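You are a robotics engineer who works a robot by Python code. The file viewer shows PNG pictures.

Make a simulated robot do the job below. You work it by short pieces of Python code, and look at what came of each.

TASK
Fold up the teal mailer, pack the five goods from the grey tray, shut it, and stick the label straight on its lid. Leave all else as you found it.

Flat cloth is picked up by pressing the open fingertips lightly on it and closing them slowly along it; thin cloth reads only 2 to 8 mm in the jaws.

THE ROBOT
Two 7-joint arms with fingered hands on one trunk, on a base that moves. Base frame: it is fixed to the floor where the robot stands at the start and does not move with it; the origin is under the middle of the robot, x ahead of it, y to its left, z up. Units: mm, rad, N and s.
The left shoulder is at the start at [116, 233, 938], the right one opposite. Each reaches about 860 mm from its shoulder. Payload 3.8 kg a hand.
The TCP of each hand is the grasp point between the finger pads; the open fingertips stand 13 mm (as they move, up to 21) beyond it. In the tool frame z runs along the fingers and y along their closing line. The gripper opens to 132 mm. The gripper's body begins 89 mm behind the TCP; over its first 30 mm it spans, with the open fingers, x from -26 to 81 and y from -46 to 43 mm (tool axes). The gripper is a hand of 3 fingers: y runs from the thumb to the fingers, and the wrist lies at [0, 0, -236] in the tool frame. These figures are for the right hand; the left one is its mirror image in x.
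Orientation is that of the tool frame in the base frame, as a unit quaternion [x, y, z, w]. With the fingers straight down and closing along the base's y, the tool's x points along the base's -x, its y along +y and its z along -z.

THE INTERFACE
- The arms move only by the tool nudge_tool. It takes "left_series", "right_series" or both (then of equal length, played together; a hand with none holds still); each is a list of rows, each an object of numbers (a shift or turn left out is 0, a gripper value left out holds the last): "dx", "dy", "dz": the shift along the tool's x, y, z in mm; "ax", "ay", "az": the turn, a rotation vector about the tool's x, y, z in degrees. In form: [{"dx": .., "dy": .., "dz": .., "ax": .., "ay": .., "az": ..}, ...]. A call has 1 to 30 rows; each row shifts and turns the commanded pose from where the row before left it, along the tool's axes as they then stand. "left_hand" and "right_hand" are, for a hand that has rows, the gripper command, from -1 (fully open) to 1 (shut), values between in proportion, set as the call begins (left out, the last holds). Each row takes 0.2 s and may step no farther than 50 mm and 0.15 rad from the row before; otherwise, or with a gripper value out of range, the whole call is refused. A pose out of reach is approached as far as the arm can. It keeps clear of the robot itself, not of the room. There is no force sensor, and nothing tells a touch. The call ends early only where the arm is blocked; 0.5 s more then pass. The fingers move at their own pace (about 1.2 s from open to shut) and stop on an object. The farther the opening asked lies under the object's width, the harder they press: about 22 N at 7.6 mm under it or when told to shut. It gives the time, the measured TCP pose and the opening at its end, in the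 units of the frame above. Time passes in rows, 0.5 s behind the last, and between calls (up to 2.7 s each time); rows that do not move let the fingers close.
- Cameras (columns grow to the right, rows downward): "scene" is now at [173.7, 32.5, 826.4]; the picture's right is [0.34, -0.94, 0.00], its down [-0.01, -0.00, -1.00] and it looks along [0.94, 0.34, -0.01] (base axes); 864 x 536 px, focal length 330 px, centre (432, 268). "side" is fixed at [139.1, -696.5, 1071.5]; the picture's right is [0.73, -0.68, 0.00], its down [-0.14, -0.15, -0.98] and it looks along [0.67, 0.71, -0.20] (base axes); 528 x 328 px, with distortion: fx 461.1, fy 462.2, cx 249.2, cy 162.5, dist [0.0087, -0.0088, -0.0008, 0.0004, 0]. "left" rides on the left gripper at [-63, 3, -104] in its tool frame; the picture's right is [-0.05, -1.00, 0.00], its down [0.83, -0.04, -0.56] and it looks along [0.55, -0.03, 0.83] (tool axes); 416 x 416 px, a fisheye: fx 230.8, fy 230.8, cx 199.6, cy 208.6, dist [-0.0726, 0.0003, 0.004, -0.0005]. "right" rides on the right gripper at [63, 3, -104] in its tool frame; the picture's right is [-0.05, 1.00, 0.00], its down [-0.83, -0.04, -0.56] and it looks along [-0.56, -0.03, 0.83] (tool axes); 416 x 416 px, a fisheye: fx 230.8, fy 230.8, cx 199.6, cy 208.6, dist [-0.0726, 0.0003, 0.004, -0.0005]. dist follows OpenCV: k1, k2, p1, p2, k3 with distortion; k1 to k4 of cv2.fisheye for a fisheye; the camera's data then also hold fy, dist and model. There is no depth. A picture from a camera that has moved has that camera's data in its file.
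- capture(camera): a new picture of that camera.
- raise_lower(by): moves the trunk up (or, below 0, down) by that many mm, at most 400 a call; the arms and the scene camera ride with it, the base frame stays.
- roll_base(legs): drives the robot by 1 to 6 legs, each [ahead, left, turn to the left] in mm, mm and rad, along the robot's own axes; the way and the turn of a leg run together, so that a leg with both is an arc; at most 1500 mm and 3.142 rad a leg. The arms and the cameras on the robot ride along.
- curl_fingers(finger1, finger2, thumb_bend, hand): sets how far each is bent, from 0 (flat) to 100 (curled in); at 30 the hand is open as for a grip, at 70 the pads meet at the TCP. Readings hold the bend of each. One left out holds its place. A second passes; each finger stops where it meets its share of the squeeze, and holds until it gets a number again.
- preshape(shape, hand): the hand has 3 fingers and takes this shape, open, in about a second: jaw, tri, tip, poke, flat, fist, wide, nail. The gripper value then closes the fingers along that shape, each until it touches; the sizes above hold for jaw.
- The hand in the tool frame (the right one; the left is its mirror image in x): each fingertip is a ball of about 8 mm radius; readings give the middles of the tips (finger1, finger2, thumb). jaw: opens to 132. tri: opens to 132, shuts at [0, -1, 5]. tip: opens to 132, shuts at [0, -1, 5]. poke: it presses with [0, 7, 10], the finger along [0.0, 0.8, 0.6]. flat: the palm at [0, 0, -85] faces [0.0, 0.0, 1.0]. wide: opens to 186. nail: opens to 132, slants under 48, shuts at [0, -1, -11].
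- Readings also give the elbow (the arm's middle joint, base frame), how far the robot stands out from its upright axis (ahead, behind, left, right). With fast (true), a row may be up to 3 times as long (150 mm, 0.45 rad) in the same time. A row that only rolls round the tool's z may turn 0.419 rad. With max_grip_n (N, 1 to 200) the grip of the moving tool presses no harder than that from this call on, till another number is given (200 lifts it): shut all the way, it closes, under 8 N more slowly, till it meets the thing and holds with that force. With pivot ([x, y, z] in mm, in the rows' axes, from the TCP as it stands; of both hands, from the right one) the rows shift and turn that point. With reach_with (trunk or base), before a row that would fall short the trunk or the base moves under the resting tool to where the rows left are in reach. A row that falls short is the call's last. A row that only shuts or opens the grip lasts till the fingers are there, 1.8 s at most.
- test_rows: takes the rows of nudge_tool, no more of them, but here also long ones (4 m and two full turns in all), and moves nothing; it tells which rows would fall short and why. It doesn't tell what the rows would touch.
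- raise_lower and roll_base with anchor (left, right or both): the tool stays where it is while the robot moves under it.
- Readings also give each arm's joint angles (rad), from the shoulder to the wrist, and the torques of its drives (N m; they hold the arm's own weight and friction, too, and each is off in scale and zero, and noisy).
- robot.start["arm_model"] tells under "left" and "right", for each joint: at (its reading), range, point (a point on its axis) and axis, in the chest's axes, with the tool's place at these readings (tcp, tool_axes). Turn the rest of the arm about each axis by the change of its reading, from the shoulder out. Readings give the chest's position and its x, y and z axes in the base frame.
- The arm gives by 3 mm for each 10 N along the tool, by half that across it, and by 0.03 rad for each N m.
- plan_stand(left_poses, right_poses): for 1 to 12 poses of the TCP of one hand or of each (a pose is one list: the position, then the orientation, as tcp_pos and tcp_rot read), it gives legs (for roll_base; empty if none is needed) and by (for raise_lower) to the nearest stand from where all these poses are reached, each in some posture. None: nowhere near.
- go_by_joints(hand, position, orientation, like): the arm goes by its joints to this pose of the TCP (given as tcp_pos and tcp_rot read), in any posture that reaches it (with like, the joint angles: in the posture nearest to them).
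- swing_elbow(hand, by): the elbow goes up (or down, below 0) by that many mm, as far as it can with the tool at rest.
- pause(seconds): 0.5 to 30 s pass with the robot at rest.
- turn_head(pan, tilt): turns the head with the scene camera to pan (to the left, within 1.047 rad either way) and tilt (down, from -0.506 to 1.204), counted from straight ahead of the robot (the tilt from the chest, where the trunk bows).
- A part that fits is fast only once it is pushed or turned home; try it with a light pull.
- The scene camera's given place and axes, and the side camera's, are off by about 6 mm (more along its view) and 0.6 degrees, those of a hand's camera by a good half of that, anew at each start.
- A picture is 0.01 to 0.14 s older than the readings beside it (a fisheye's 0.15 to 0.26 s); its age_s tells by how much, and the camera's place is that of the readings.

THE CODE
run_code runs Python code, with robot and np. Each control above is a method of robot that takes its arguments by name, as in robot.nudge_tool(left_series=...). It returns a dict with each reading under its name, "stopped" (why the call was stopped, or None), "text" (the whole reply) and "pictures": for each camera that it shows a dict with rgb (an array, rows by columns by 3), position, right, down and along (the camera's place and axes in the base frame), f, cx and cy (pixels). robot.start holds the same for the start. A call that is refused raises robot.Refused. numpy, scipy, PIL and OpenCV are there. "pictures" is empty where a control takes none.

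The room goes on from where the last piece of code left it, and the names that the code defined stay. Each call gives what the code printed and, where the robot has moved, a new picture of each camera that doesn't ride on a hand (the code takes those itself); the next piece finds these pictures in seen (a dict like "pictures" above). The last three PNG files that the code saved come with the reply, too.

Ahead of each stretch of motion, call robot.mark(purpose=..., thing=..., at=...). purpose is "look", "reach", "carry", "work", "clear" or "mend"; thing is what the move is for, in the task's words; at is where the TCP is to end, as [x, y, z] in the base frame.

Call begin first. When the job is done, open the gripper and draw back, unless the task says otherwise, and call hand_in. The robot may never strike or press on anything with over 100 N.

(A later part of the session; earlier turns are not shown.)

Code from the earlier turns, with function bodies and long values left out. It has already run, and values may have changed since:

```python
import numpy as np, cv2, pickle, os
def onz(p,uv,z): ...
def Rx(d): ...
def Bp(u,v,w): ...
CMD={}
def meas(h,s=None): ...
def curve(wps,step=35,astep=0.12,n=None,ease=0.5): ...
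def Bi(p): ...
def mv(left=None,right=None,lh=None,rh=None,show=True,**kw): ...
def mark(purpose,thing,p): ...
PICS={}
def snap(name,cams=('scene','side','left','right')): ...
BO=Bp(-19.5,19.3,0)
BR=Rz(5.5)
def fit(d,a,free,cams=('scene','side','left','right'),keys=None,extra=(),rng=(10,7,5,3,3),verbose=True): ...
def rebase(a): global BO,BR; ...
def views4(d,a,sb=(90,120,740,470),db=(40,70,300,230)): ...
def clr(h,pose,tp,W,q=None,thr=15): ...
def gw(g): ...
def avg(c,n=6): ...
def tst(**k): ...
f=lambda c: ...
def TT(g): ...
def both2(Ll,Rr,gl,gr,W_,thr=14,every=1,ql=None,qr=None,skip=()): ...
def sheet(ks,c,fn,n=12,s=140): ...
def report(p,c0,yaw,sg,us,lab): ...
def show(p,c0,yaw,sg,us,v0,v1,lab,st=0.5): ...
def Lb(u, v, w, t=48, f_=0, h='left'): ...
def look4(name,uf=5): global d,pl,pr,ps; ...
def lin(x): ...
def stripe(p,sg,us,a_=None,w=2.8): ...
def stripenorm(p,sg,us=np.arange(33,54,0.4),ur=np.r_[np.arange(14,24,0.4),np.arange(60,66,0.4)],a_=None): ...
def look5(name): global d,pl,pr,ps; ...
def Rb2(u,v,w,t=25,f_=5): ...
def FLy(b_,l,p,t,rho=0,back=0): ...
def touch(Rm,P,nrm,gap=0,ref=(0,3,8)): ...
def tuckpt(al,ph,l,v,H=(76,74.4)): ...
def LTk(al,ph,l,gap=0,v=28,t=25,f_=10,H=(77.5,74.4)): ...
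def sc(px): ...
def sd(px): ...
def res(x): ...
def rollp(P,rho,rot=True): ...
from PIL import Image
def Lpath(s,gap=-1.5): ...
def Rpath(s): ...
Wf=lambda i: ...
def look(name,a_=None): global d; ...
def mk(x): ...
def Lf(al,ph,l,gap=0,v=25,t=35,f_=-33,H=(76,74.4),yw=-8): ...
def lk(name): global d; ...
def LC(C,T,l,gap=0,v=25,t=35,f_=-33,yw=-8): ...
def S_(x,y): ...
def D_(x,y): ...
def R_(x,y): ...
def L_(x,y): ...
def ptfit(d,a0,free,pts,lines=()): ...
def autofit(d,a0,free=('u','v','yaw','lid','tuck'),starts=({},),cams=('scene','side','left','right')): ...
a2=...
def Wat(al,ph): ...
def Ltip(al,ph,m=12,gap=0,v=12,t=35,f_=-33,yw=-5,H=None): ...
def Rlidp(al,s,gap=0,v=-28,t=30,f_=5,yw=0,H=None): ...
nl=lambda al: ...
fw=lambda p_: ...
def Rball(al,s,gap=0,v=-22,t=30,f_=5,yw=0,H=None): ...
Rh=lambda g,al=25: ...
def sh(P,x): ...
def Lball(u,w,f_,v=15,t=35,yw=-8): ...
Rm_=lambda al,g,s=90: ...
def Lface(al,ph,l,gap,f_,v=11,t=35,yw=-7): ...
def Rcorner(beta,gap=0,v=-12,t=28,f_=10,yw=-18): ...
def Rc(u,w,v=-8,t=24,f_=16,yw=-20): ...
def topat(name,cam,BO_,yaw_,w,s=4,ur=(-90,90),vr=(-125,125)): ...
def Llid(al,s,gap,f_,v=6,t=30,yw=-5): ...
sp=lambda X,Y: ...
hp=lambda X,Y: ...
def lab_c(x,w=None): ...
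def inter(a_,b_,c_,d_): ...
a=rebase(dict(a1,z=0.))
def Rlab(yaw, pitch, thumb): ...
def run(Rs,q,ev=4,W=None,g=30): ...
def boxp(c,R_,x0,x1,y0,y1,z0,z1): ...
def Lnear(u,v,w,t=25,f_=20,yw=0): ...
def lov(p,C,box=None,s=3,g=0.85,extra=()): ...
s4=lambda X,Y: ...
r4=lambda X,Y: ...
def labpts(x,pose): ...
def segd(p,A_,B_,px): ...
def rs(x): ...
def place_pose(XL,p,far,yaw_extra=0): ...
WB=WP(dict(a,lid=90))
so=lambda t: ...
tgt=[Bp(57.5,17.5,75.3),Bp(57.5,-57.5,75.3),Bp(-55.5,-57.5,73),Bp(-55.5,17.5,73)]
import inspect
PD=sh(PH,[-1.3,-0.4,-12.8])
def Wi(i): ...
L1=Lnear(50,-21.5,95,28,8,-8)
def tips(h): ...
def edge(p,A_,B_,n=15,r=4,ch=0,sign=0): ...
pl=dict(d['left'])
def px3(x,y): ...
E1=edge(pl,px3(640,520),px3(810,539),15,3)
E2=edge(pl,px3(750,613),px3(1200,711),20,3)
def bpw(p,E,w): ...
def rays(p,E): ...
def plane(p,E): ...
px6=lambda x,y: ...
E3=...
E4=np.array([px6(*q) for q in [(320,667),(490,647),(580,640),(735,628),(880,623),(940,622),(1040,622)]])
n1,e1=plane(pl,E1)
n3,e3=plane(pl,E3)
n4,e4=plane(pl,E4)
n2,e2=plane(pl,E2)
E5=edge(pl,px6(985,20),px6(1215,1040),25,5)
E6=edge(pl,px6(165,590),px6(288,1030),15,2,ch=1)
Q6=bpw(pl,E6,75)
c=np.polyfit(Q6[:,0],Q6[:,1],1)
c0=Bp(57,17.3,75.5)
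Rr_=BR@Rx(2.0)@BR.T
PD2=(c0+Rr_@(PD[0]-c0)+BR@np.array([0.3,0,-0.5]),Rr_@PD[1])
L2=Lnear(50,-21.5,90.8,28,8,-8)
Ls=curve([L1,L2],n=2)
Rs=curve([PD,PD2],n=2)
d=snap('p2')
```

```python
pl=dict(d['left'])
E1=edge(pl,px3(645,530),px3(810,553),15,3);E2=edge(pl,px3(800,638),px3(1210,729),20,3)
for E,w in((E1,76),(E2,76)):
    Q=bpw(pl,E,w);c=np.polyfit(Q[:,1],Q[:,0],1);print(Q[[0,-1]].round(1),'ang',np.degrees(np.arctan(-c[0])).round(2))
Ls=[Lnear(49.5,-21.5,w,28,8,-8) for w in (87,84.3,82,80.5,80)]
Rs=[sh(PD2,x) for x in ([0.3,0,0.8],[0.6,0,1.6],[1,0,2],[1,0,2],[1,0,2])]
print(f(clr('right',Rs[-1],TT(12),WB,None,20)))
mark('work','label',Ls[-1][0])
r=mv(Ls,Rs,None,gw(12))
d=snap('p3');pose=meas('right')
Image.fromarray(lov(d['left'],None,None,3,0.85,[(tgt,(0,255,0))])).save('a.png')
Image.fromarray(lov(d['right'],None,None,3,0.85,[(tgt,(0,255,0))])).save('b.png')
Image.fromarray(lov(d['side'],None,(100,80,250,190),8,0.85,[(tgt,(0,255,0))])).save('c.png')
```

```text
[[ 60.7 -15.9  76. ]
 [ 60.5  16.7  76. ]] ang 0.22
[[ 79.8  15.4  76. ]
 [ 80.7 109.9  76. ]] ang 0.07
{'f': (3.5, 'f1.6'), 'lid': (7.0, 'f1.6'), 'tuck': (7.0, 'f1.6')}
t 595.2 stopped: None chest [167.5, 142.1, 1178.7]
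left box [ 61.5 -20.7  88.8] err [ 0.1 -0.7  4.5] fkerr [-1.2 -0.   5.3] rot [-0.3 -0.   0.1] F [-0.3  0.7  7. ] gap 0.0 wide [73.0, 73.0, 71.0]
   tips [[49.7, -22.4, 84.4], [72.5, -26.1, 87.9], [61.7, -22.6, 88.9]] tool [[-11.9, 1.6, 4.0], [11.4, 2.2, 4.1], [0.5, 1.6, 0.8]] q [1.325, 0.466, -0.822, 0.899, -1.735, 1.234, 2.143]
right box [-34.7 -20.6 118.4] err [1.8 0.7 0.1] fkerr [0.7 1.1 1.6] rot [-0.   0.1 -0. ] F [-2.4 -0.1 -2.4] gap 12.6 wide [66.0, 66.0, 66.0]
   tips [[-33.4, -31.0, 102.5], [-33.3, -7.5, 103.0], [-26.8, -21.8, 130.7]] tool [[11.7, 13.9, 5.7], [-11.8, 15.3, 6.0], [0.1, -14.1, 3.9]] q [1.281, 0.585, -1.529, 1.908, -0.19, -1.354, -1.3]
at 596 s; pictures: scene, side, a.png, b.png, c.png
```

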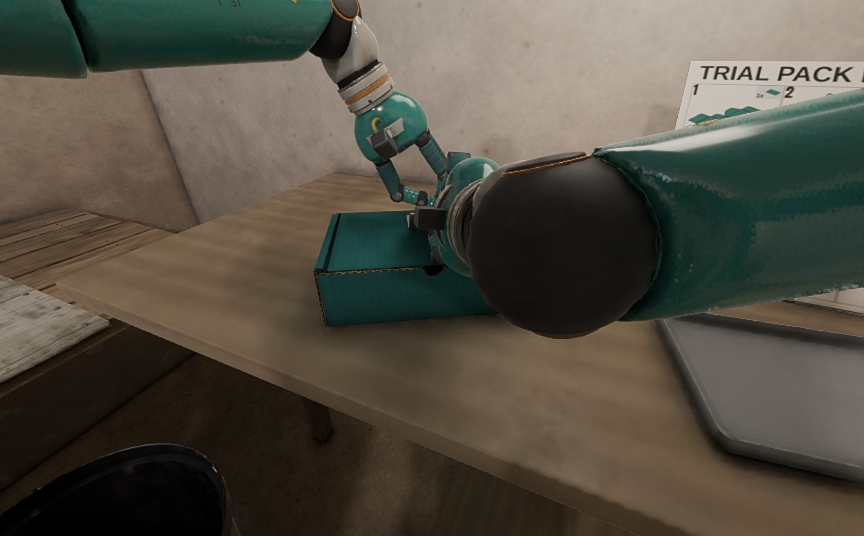

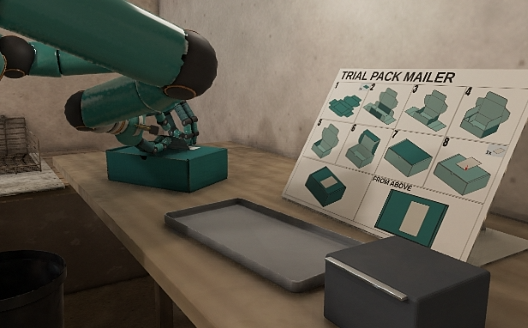

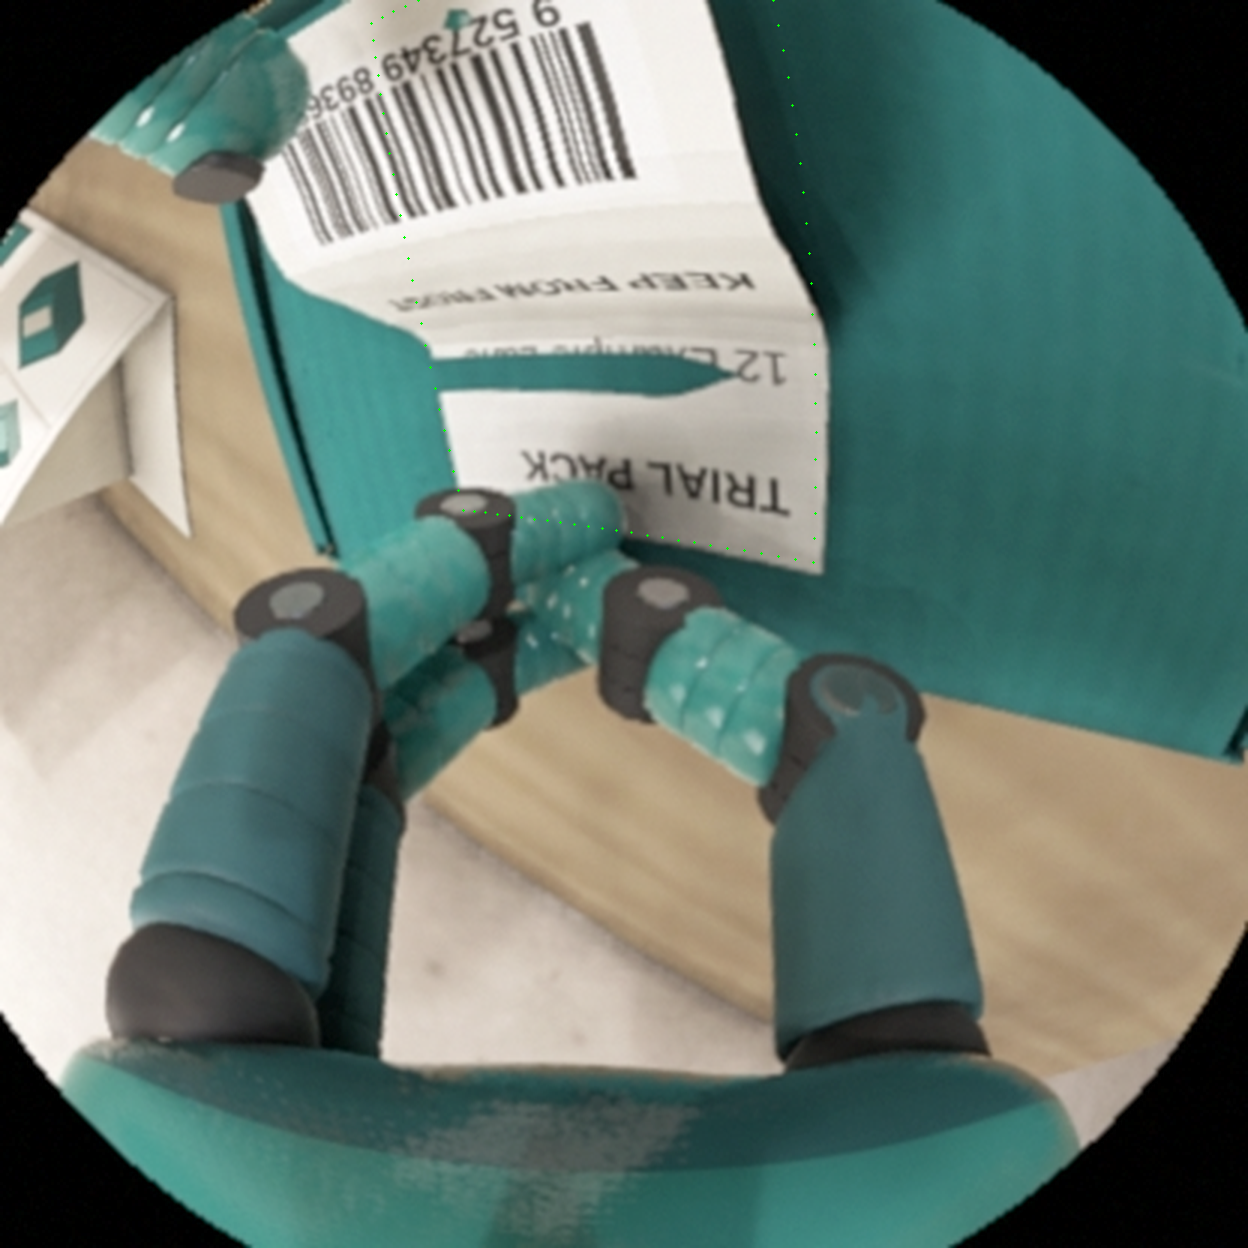

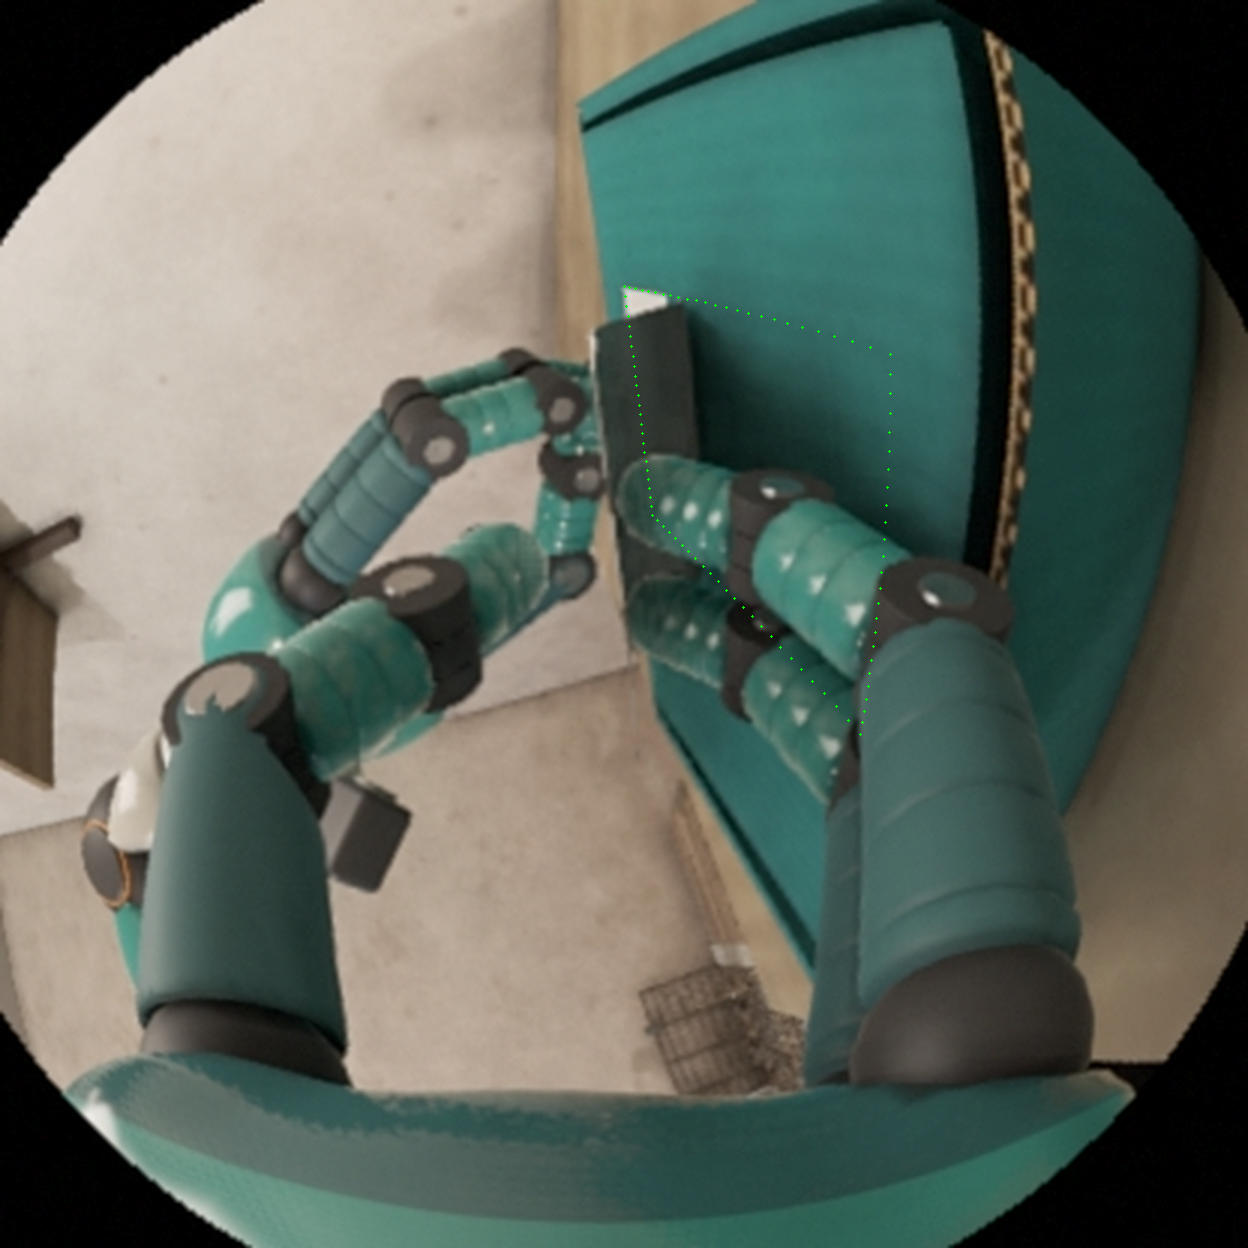

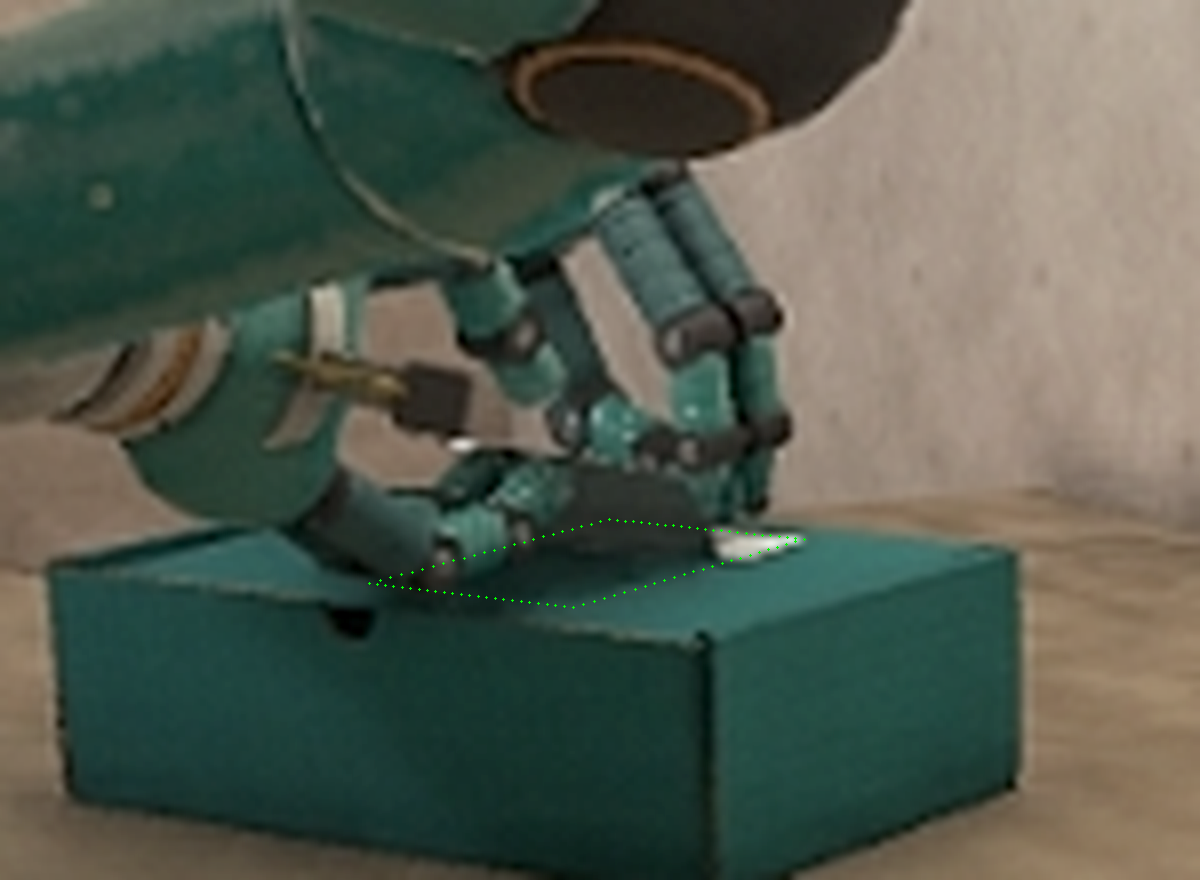

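```python
R0=CMD['right']
RB=sh(R0,[-85,-12,10])
Rs=curve([R0,sh(R0,[-35,0,0.5]),RB],n=9)
Ls=[CMD['left']]*len(Rs)
both2(Ls,Rs,0,12,WB,thr=12,every=2)
print(tst(right=Rs))
mark('clear','label',RB[0])
r=mv(None,Rs)
d=snap('p4')
Image.fromarray(lov(d['left'],None,None,3,0.85,[(tgt,(0,255,0))])).save('a.png')
Image.fromarray(lov(d['right'],None,None,3,0.85,[(tgt,(0,255,0))])).save('b.png')
Image.fromarray(lov(d['side'],None,(100,80,250,190),8,0.85,[(tgt,(0,255,0))])).save('c.png')
```

```text
0 [ 61. -20.  84.] {'b': (1.6, 'f1.14'), 'lid': (-7.7, 'th.14')} [-1.74  1.23  2.13] 0.0 | [-43. -21. 118.] {'f': (6.0, 'f1.7'), 'lid': (9.2, 'f1.7'), 'tuck': (9.2, 'f1.7')} [-0.21 -1.37 -1.3 ] 0.0 hh 49.3
2 [ 61. -20.  84.] {'b': (1.6, 'f1.14'), 'lid': (-7.7, 'th.14')} [-1.74  1.23  2.13] 0.0 | [-63. -21. 119.] {} [-0.22 -1.43 -1.3 ] 0.0 hh 58.5
4 [ 61. -20.  84.] {'b': (1.6, 'f1.14'), 'lid': (-7.7, 'th.14')} [-1.74  1.23  2.13] 0.0 | [-86. -23. 120.] {} [-0.25 -1.49 -1.3 ] 0.0 hh 74.0
6 [ 61. -20.  84.] {'b': (1.6, 'f1.14'), 'lid': (-7.7, 'th.14')} [-1.74  1.23  2.13] 0.0 | [-107.  -28.  124.] {} [-0.27 -1.54 -1.31] 0.0 hh 91.3
8 [ 61. -20.  84.] {'b': (1.6, 'f1.14'), 'lid': (-7.7, 'th.14')} [-1.74  1.23  2.13] 0.0 | [-121.  -33.  128.] {} [-0.28 -1.58 -1.31] 0.0 hh 104.4
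every row is in reach
t 600.1 stopped: None chest [167.5, 142.0, 1178.8]
left box [ 62.5 -19.8  86.7] err [1.2 0.2 2.4] fkerr [0.2 1.  4.8] rot [-0.2 -0.1  0. ] F [-0.9  0.6  6.4] gap 0.0 wide [72.0, 72.0, 71.0]
   tips [[50.8, -21.5, 82.3], [74.7, -25.6, 85.2], [62.7, -21.6, 86.8]] tool [[-11.9, 1.6, 4.0], [12.6, 2.0, 4.8], [0.5, 1.6, 0.8]] q [1.325, 0.466, -0.822, 0.894, -1.735, 1.232, 2.14]
right box [-120.6  -31.8  130.3] err [0.8 1.5 2. ] fkerr [0.4 1.2 2.7] rot [-0.   0.1 -0. ] F [-2.   0.1 -2.7] gap 12.6 wide [67.0, 66.0, 66.0]
   tips [[-119.3, -42.3, 114.4], [-118.8, -18.6, 116.0], [-112.8, -33.0, 142.6]] tool [[11.7, 13.9, 5.7], [-12.0, 14.1, 6.2], [0.1, -14.1, 3.9]] q [1.222, 0.658, -1.585, 2.213, -0.274, -1.59, -1.312]
at 601 s; pictures: scene, side, a.png, b.png, c.png
```

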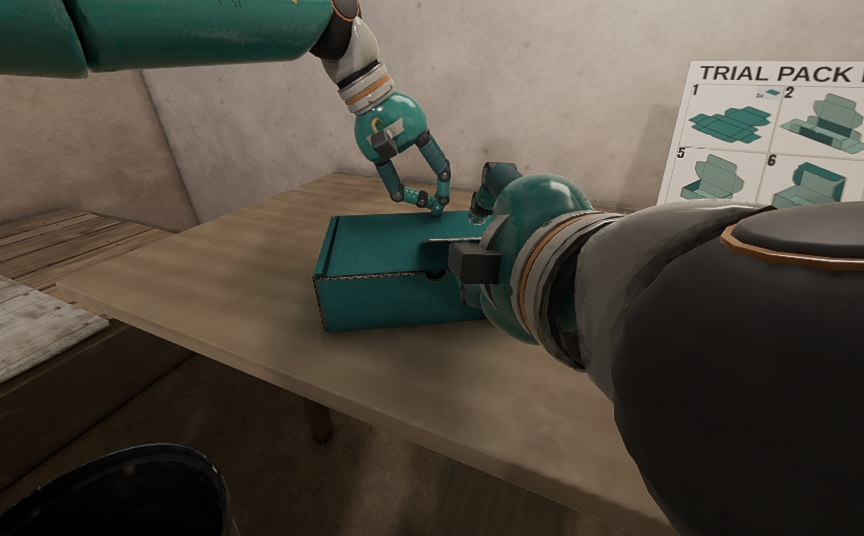

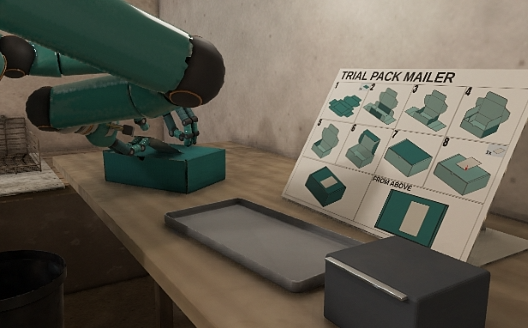

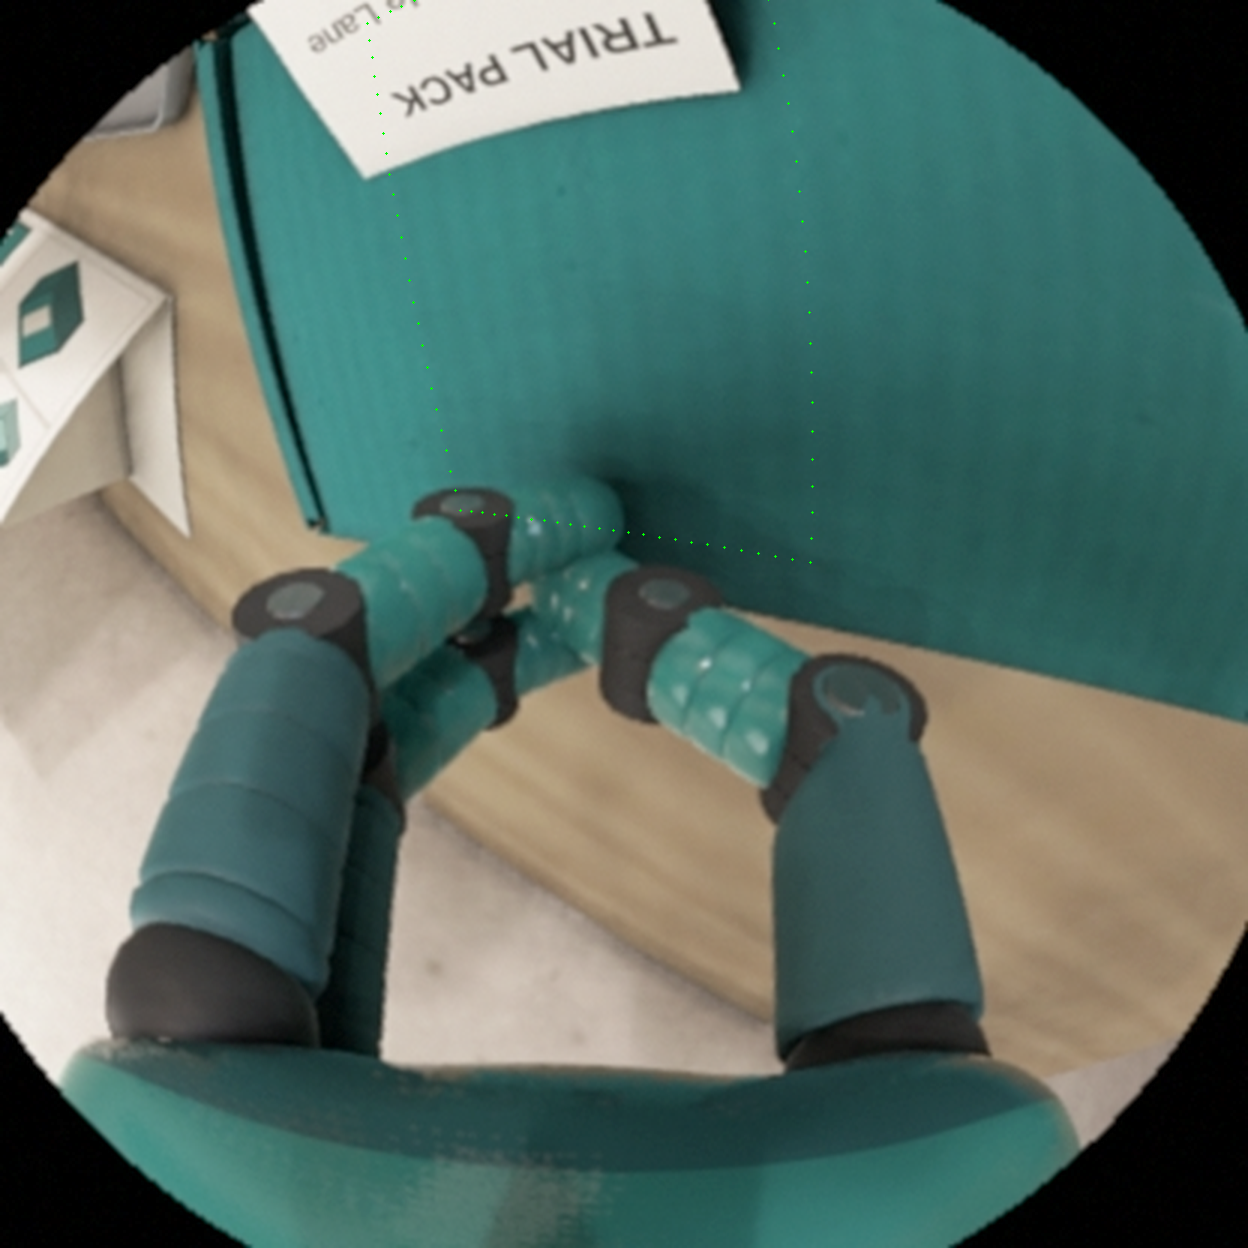

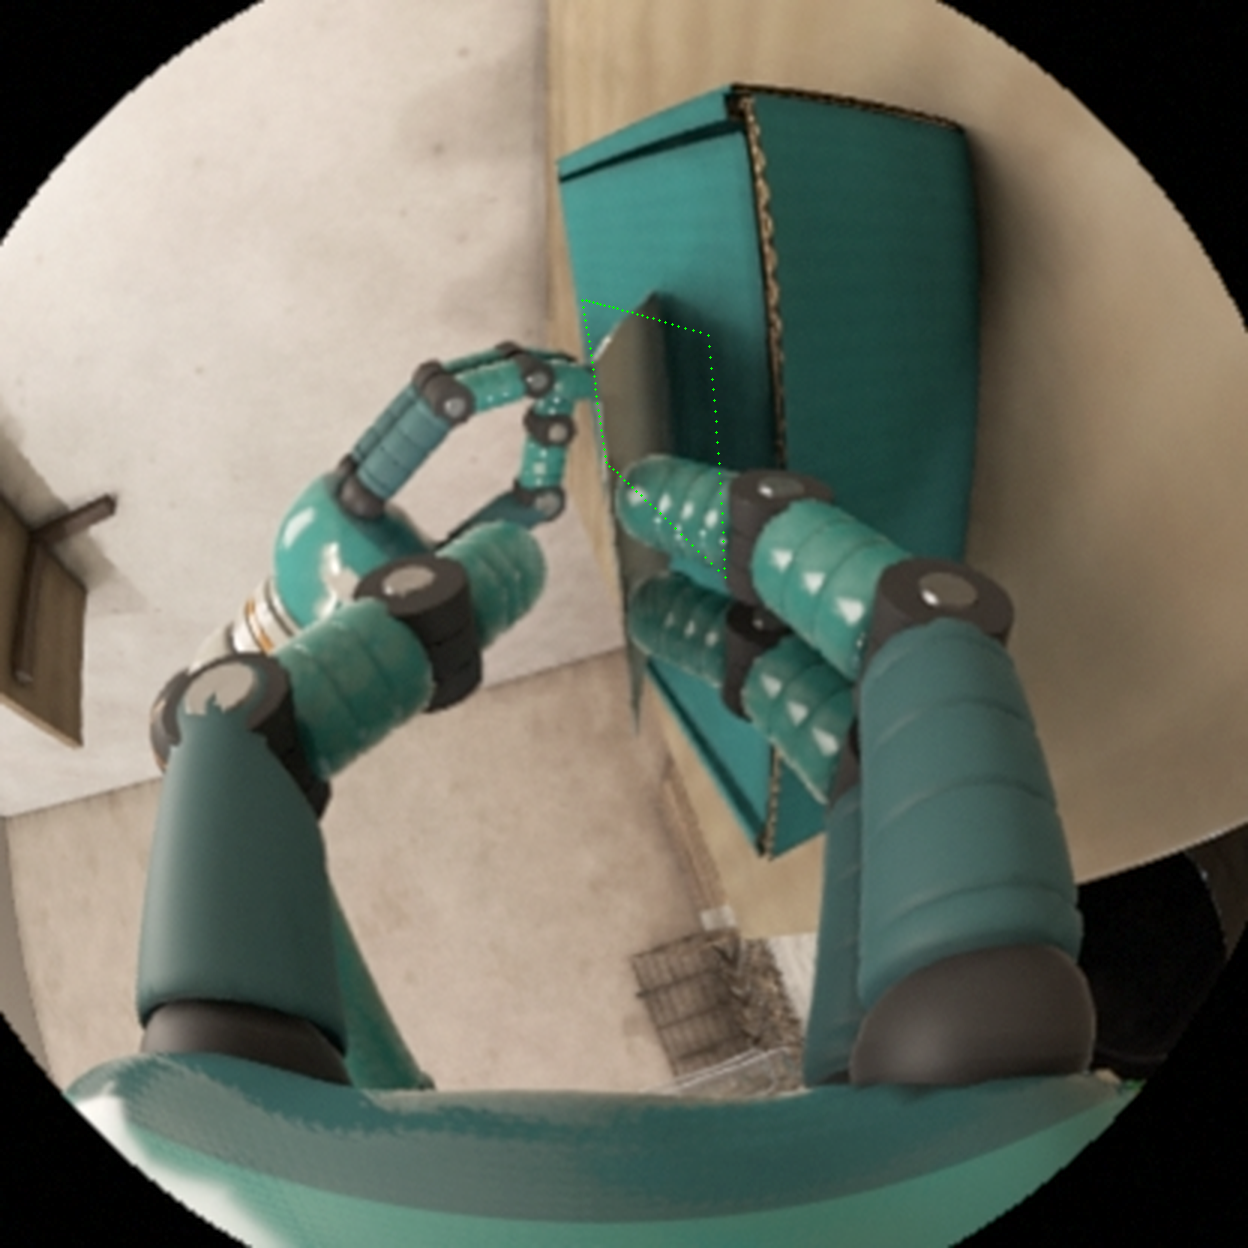

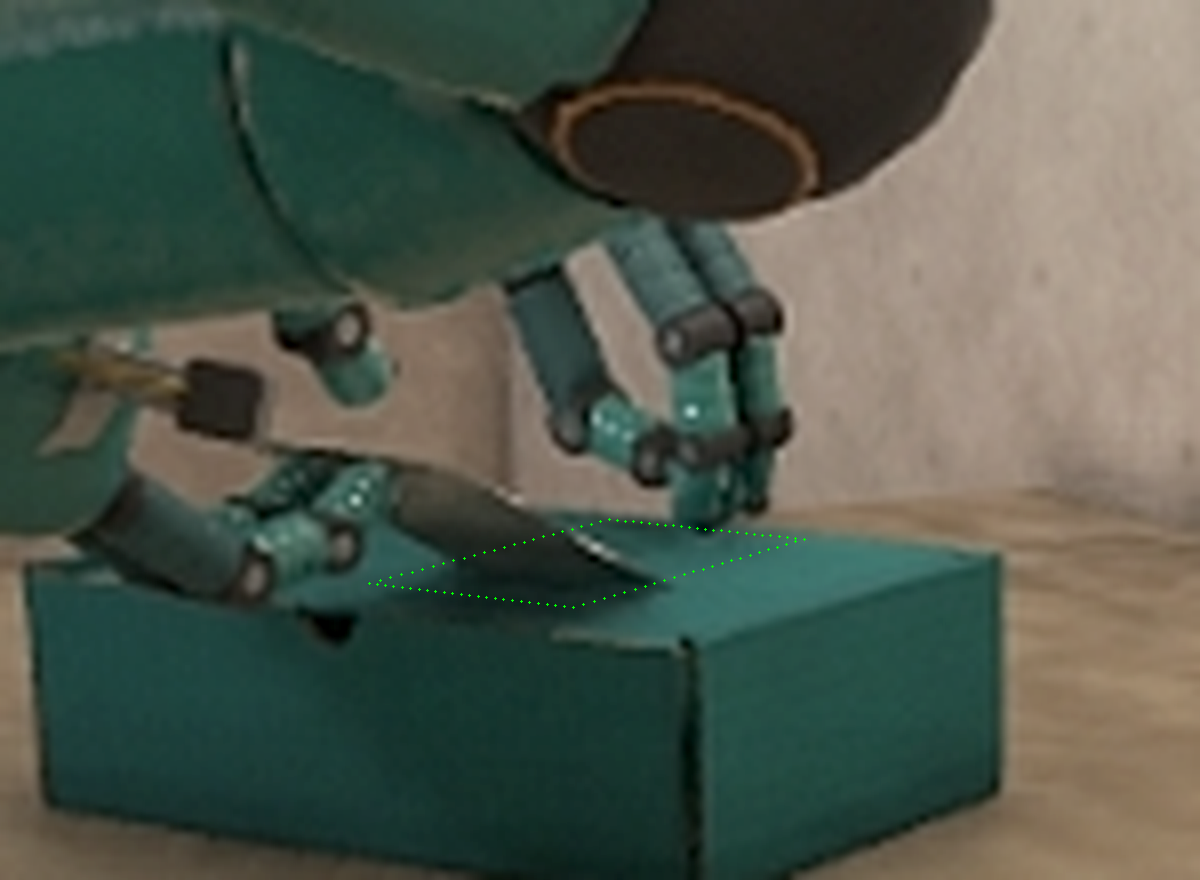

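```python
def avgp(c,n=8):
    p=dict(snap('tmp',(c,))[c]);x_=avg(c,n);p['rgb']=x_ if isinstance(x_,np.ndarray) else x_['rgb'];return p
pr=avgp('right');ps=avgp('side');pc=avgp('scene')
bx=(160,90,280,260)
Image.fromarray(np.hstack([lov(PICS['p2']['right'],None,bx,5,0.6),lov(PICS['p3']['right'],None,bx,5,0.6),lov(pr,None,bx,5,0.6)])).save('a.png')
Image.fromarray(np.vstack([lov(PICS['p3']['side'],None,(120,110,210,165),12,0.6),lov(ps,None,(105,110,195,165),12,0.6)])).save('b.png')
Image.fromarray(np.vstack([lov(pc,None,(400,190,520,270),10,0.6),np.pad(lov(PICS['p3']['left'],None,(90,0,210,50),10,1.0),((0,0),(0,0),(0,0)))])).save('c.png')
```

```text
at 605 s; pictures: a.png, b.png, c.png
```

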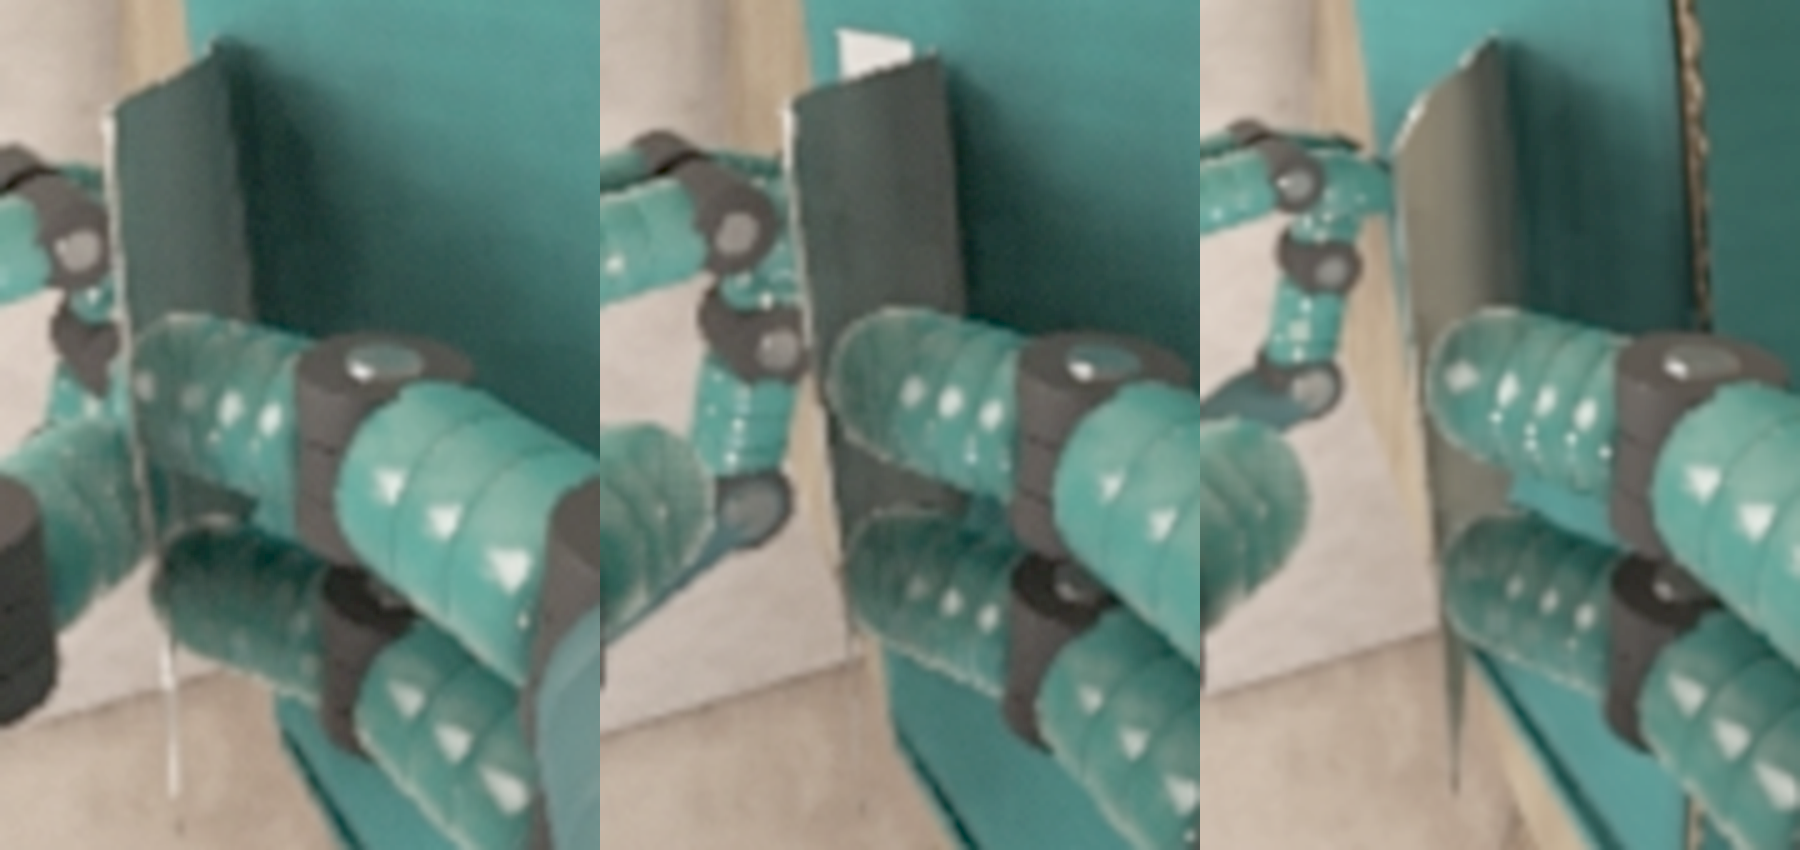

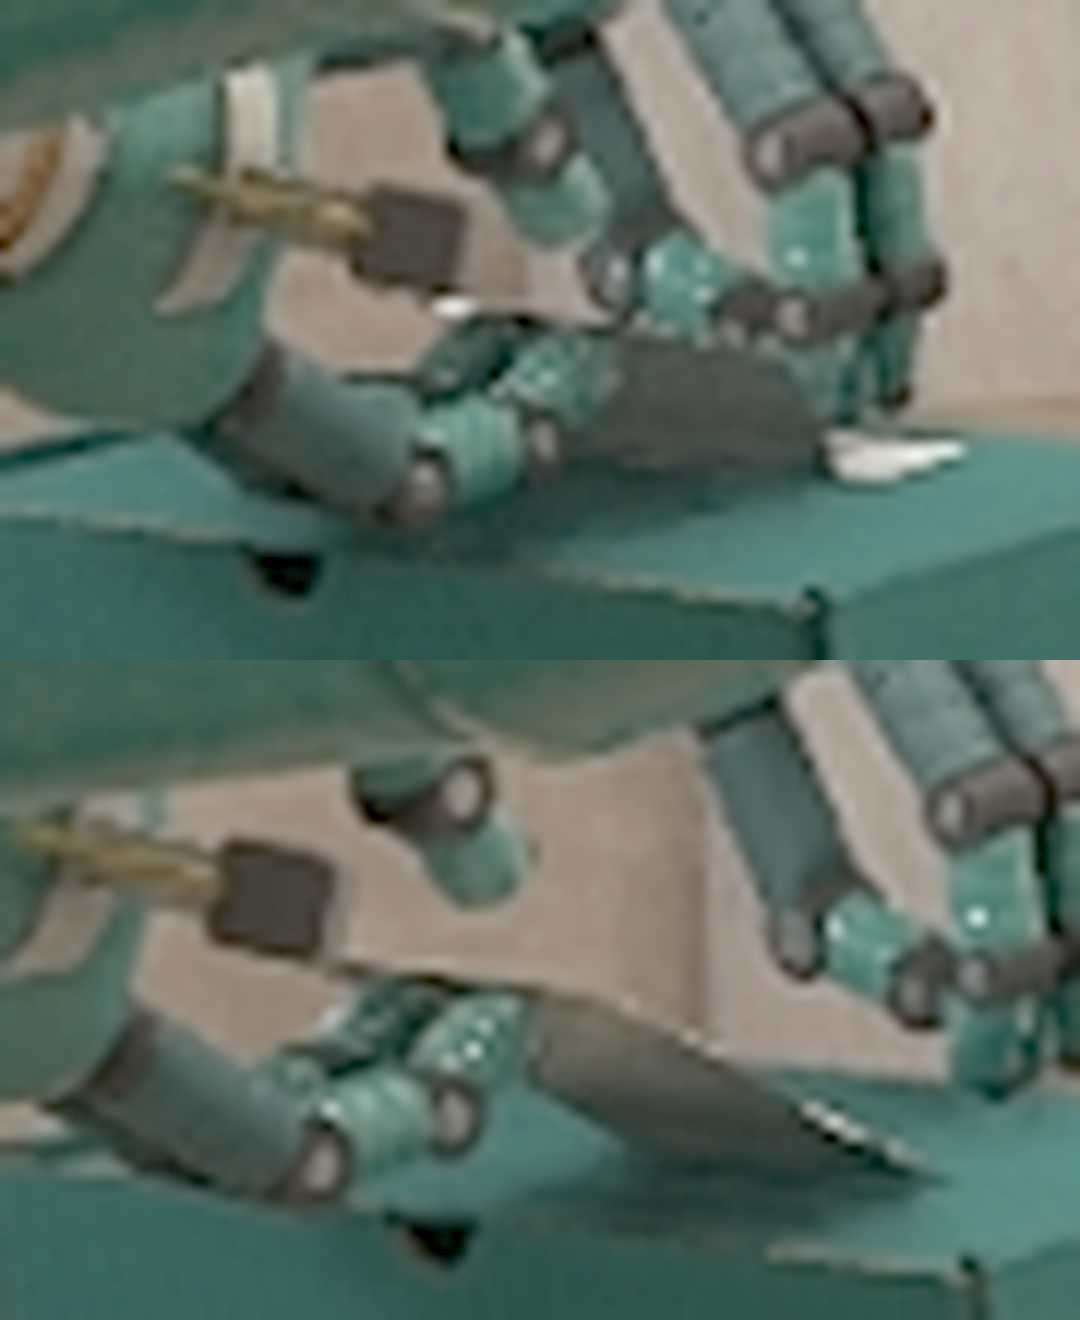

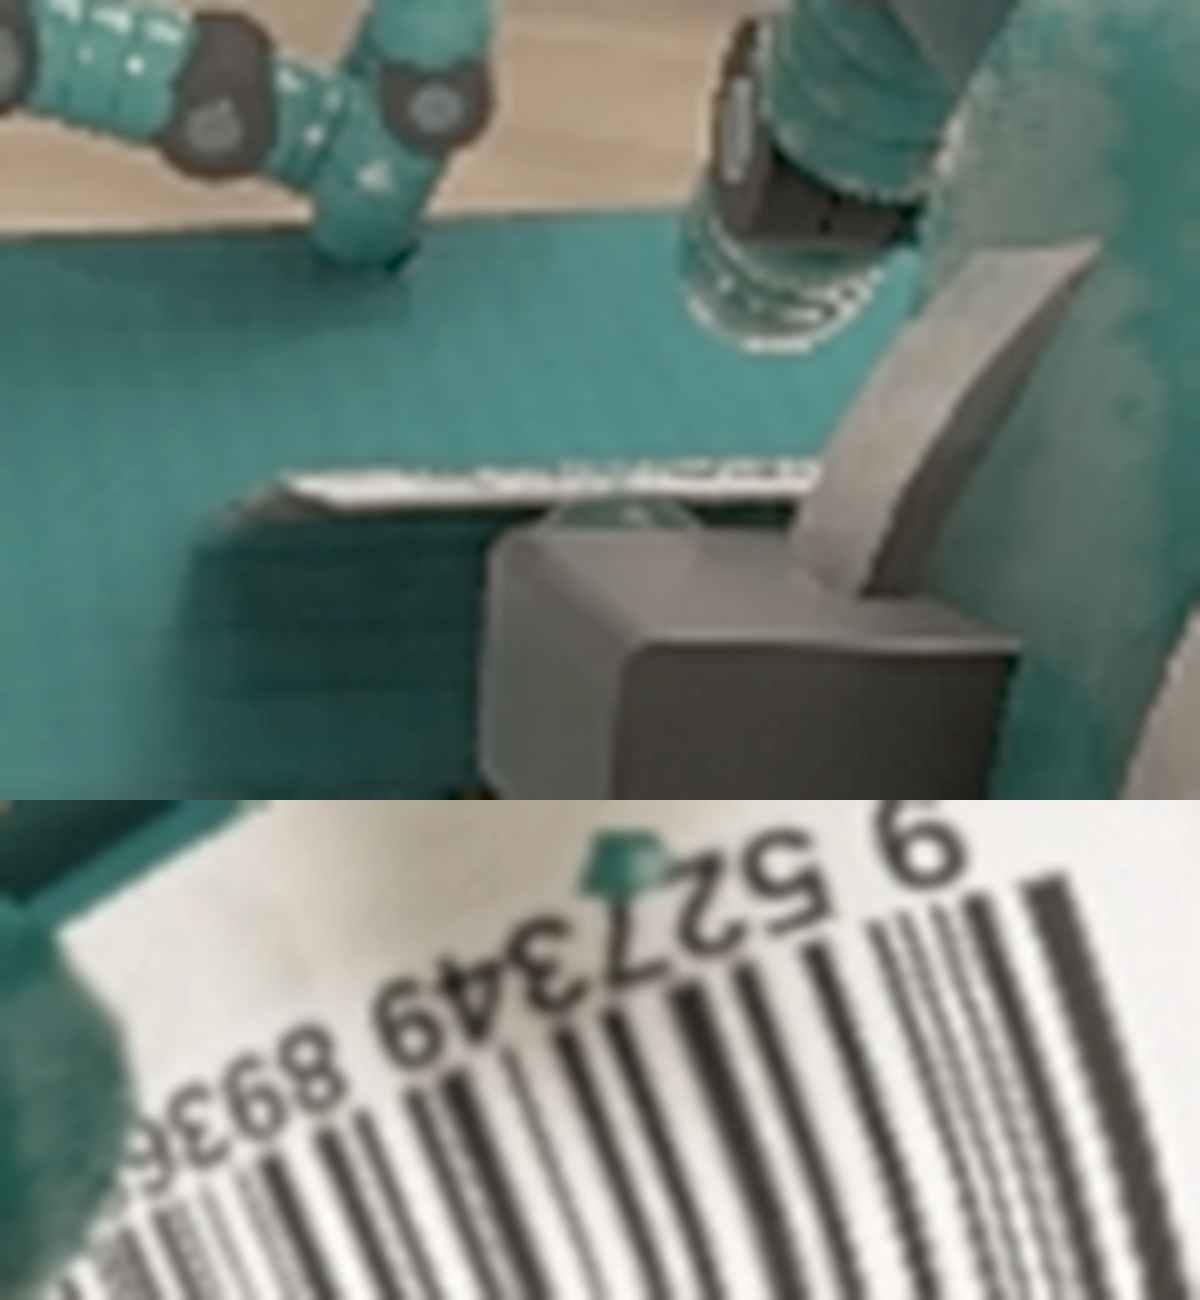

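```python
def ray1(p,uv):
    o=np.array(p['position'],float)
    for z in (o[2]-100,o[2]+100):
        q=np.ravel(onz(p,np.array(uv,float),z));v_=q-o
        if v_@np.array(p['along'])>0: return o,v_/np.linalg.norm(v_)
def tri(obs):
    A_=np.zeros((3,3));b=np.zeros(3);R_=[ray1(p,uv) for p,uv in obs]
    for o,v_ in R_: M=np.eye(3)-np.outer(v_,v_);A_+=M;b+=M@o
    x=np.linalg.solve(A_,b);return x,[round(float(np.linalg.norm(np.cross(x-o,v_))),1) for o,v_ in R_],[round(float((x-o)@v_),0) for o,v_ in R_]
P3=PICS['p3']
for nm,ur,us in (('mid knuckle',px3(947,591),(120+425/12-0.5,110+487/12-0.5)),('dist knuckle',px3(782,490),(120+543/12-0.5,110+440/12-0.5))):
    x,e,dd=tri([(P3['right'],ur),(P3['side'],us)]);print(nm,Bi(x).round(1),e,dd)
print('radius approx',(1015-872)/2/3/230.8*dd[0])
a_old=dict(a)
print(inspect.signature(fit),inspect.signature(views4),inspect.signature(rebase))
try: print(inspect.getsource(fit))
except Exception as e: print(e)
```

```text
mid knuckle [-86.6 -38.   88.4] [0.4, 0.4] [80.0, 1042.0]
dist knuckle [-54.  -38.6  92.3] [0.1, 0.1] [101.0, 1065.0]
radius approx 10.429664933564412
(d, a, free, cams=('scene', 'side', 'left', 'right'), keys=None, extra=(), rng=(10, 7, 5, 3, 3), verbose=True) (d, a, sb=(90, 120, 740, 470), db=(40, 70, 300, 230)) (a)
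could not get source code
at 605 s; pictures: none, as the robot has not moved
```

```python
d=snap('p5')
for c in d: 
    x_=avg(c,6);d[c]=dict(d[c]);d[c]['rgb']=x_ if isinstance(x_,np.ndarray) else x_['rgb']
a2=dict(a);a2['u']=-9;a2['yaw']=1.0
a2=fit(d,a2,['u','v','yaw','f','lid'],('scene','side','left','right'))
print(a2)
views4(d,a2)
```

```text
Traceback (most recent call last):
  File "code391", line 3, in <module>
    x_=avg(c,6);d[c]=dict(d[c]);d[c]['rgb']=x_ if isinstance(x_,np.ndarray) else x_['rgb']
  File "code105", line 5, in avg
    L=[cap(c) for _ in range(n)];p=dict(L[0]);p['rgb']=np.mean([x['rgb'].astype(np.float32) for x in L],0).round().astype(np.uint8);return p
       ~~~^^^
  File "code19", line 2, in cap
    def cap(c): return corr(robot.capture(camera=c)['pictures'][c],CAL[c])
                            ~~~~~~~~~~~~~^^^^^^^^^^
Refused: no such camera
at 611 s; pictures: none, as the robot has not moved
```

```python
print(list(d.keys()))
a2=dict(a);a2['u']=-9;a2['yaw']=1.0
res=fit(d,a2,['u','v','yaw','f','lid'],('scene','side','left','right'))
print(res)
a2=res if isinstance(res,dict) else res[0]
views4(d,a2)
```

```text
['scene', 'side', 'left', 'right', 'st']
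fit {'u': (-9.3, 0.4), 'v': (-1.1, 0.3), 'yaw': (0.3, 0.2), 'f': (82.9, 0.4), 'lid': (92.0, 0.2)} {'scene': 57, 'side': 77, 'left': 3, 'right': 51} med 0.44
{'f': 82.93104806074686, 'u': -9.313408411186842, 'yaw': 0.27424333636902826, 'v': -1.095648444551649, 'efl': 90, 'efr': 90.0, 'b': 91.28464243211718, 'lid': 91.97372321636455, 'ebr': 90.0, 'or': 90, 'sr': 90, 'roll': 0, 'z': 0.0, 'ir': 90, 'ebl': 90, 'ol': 90, 'pitch': 0, 'sl': 90, 'il': 90, 'dl': 88, 'dr': 92, 'tuck': 87}
at 611 s; pictures: a.png, b.png, c.png
```

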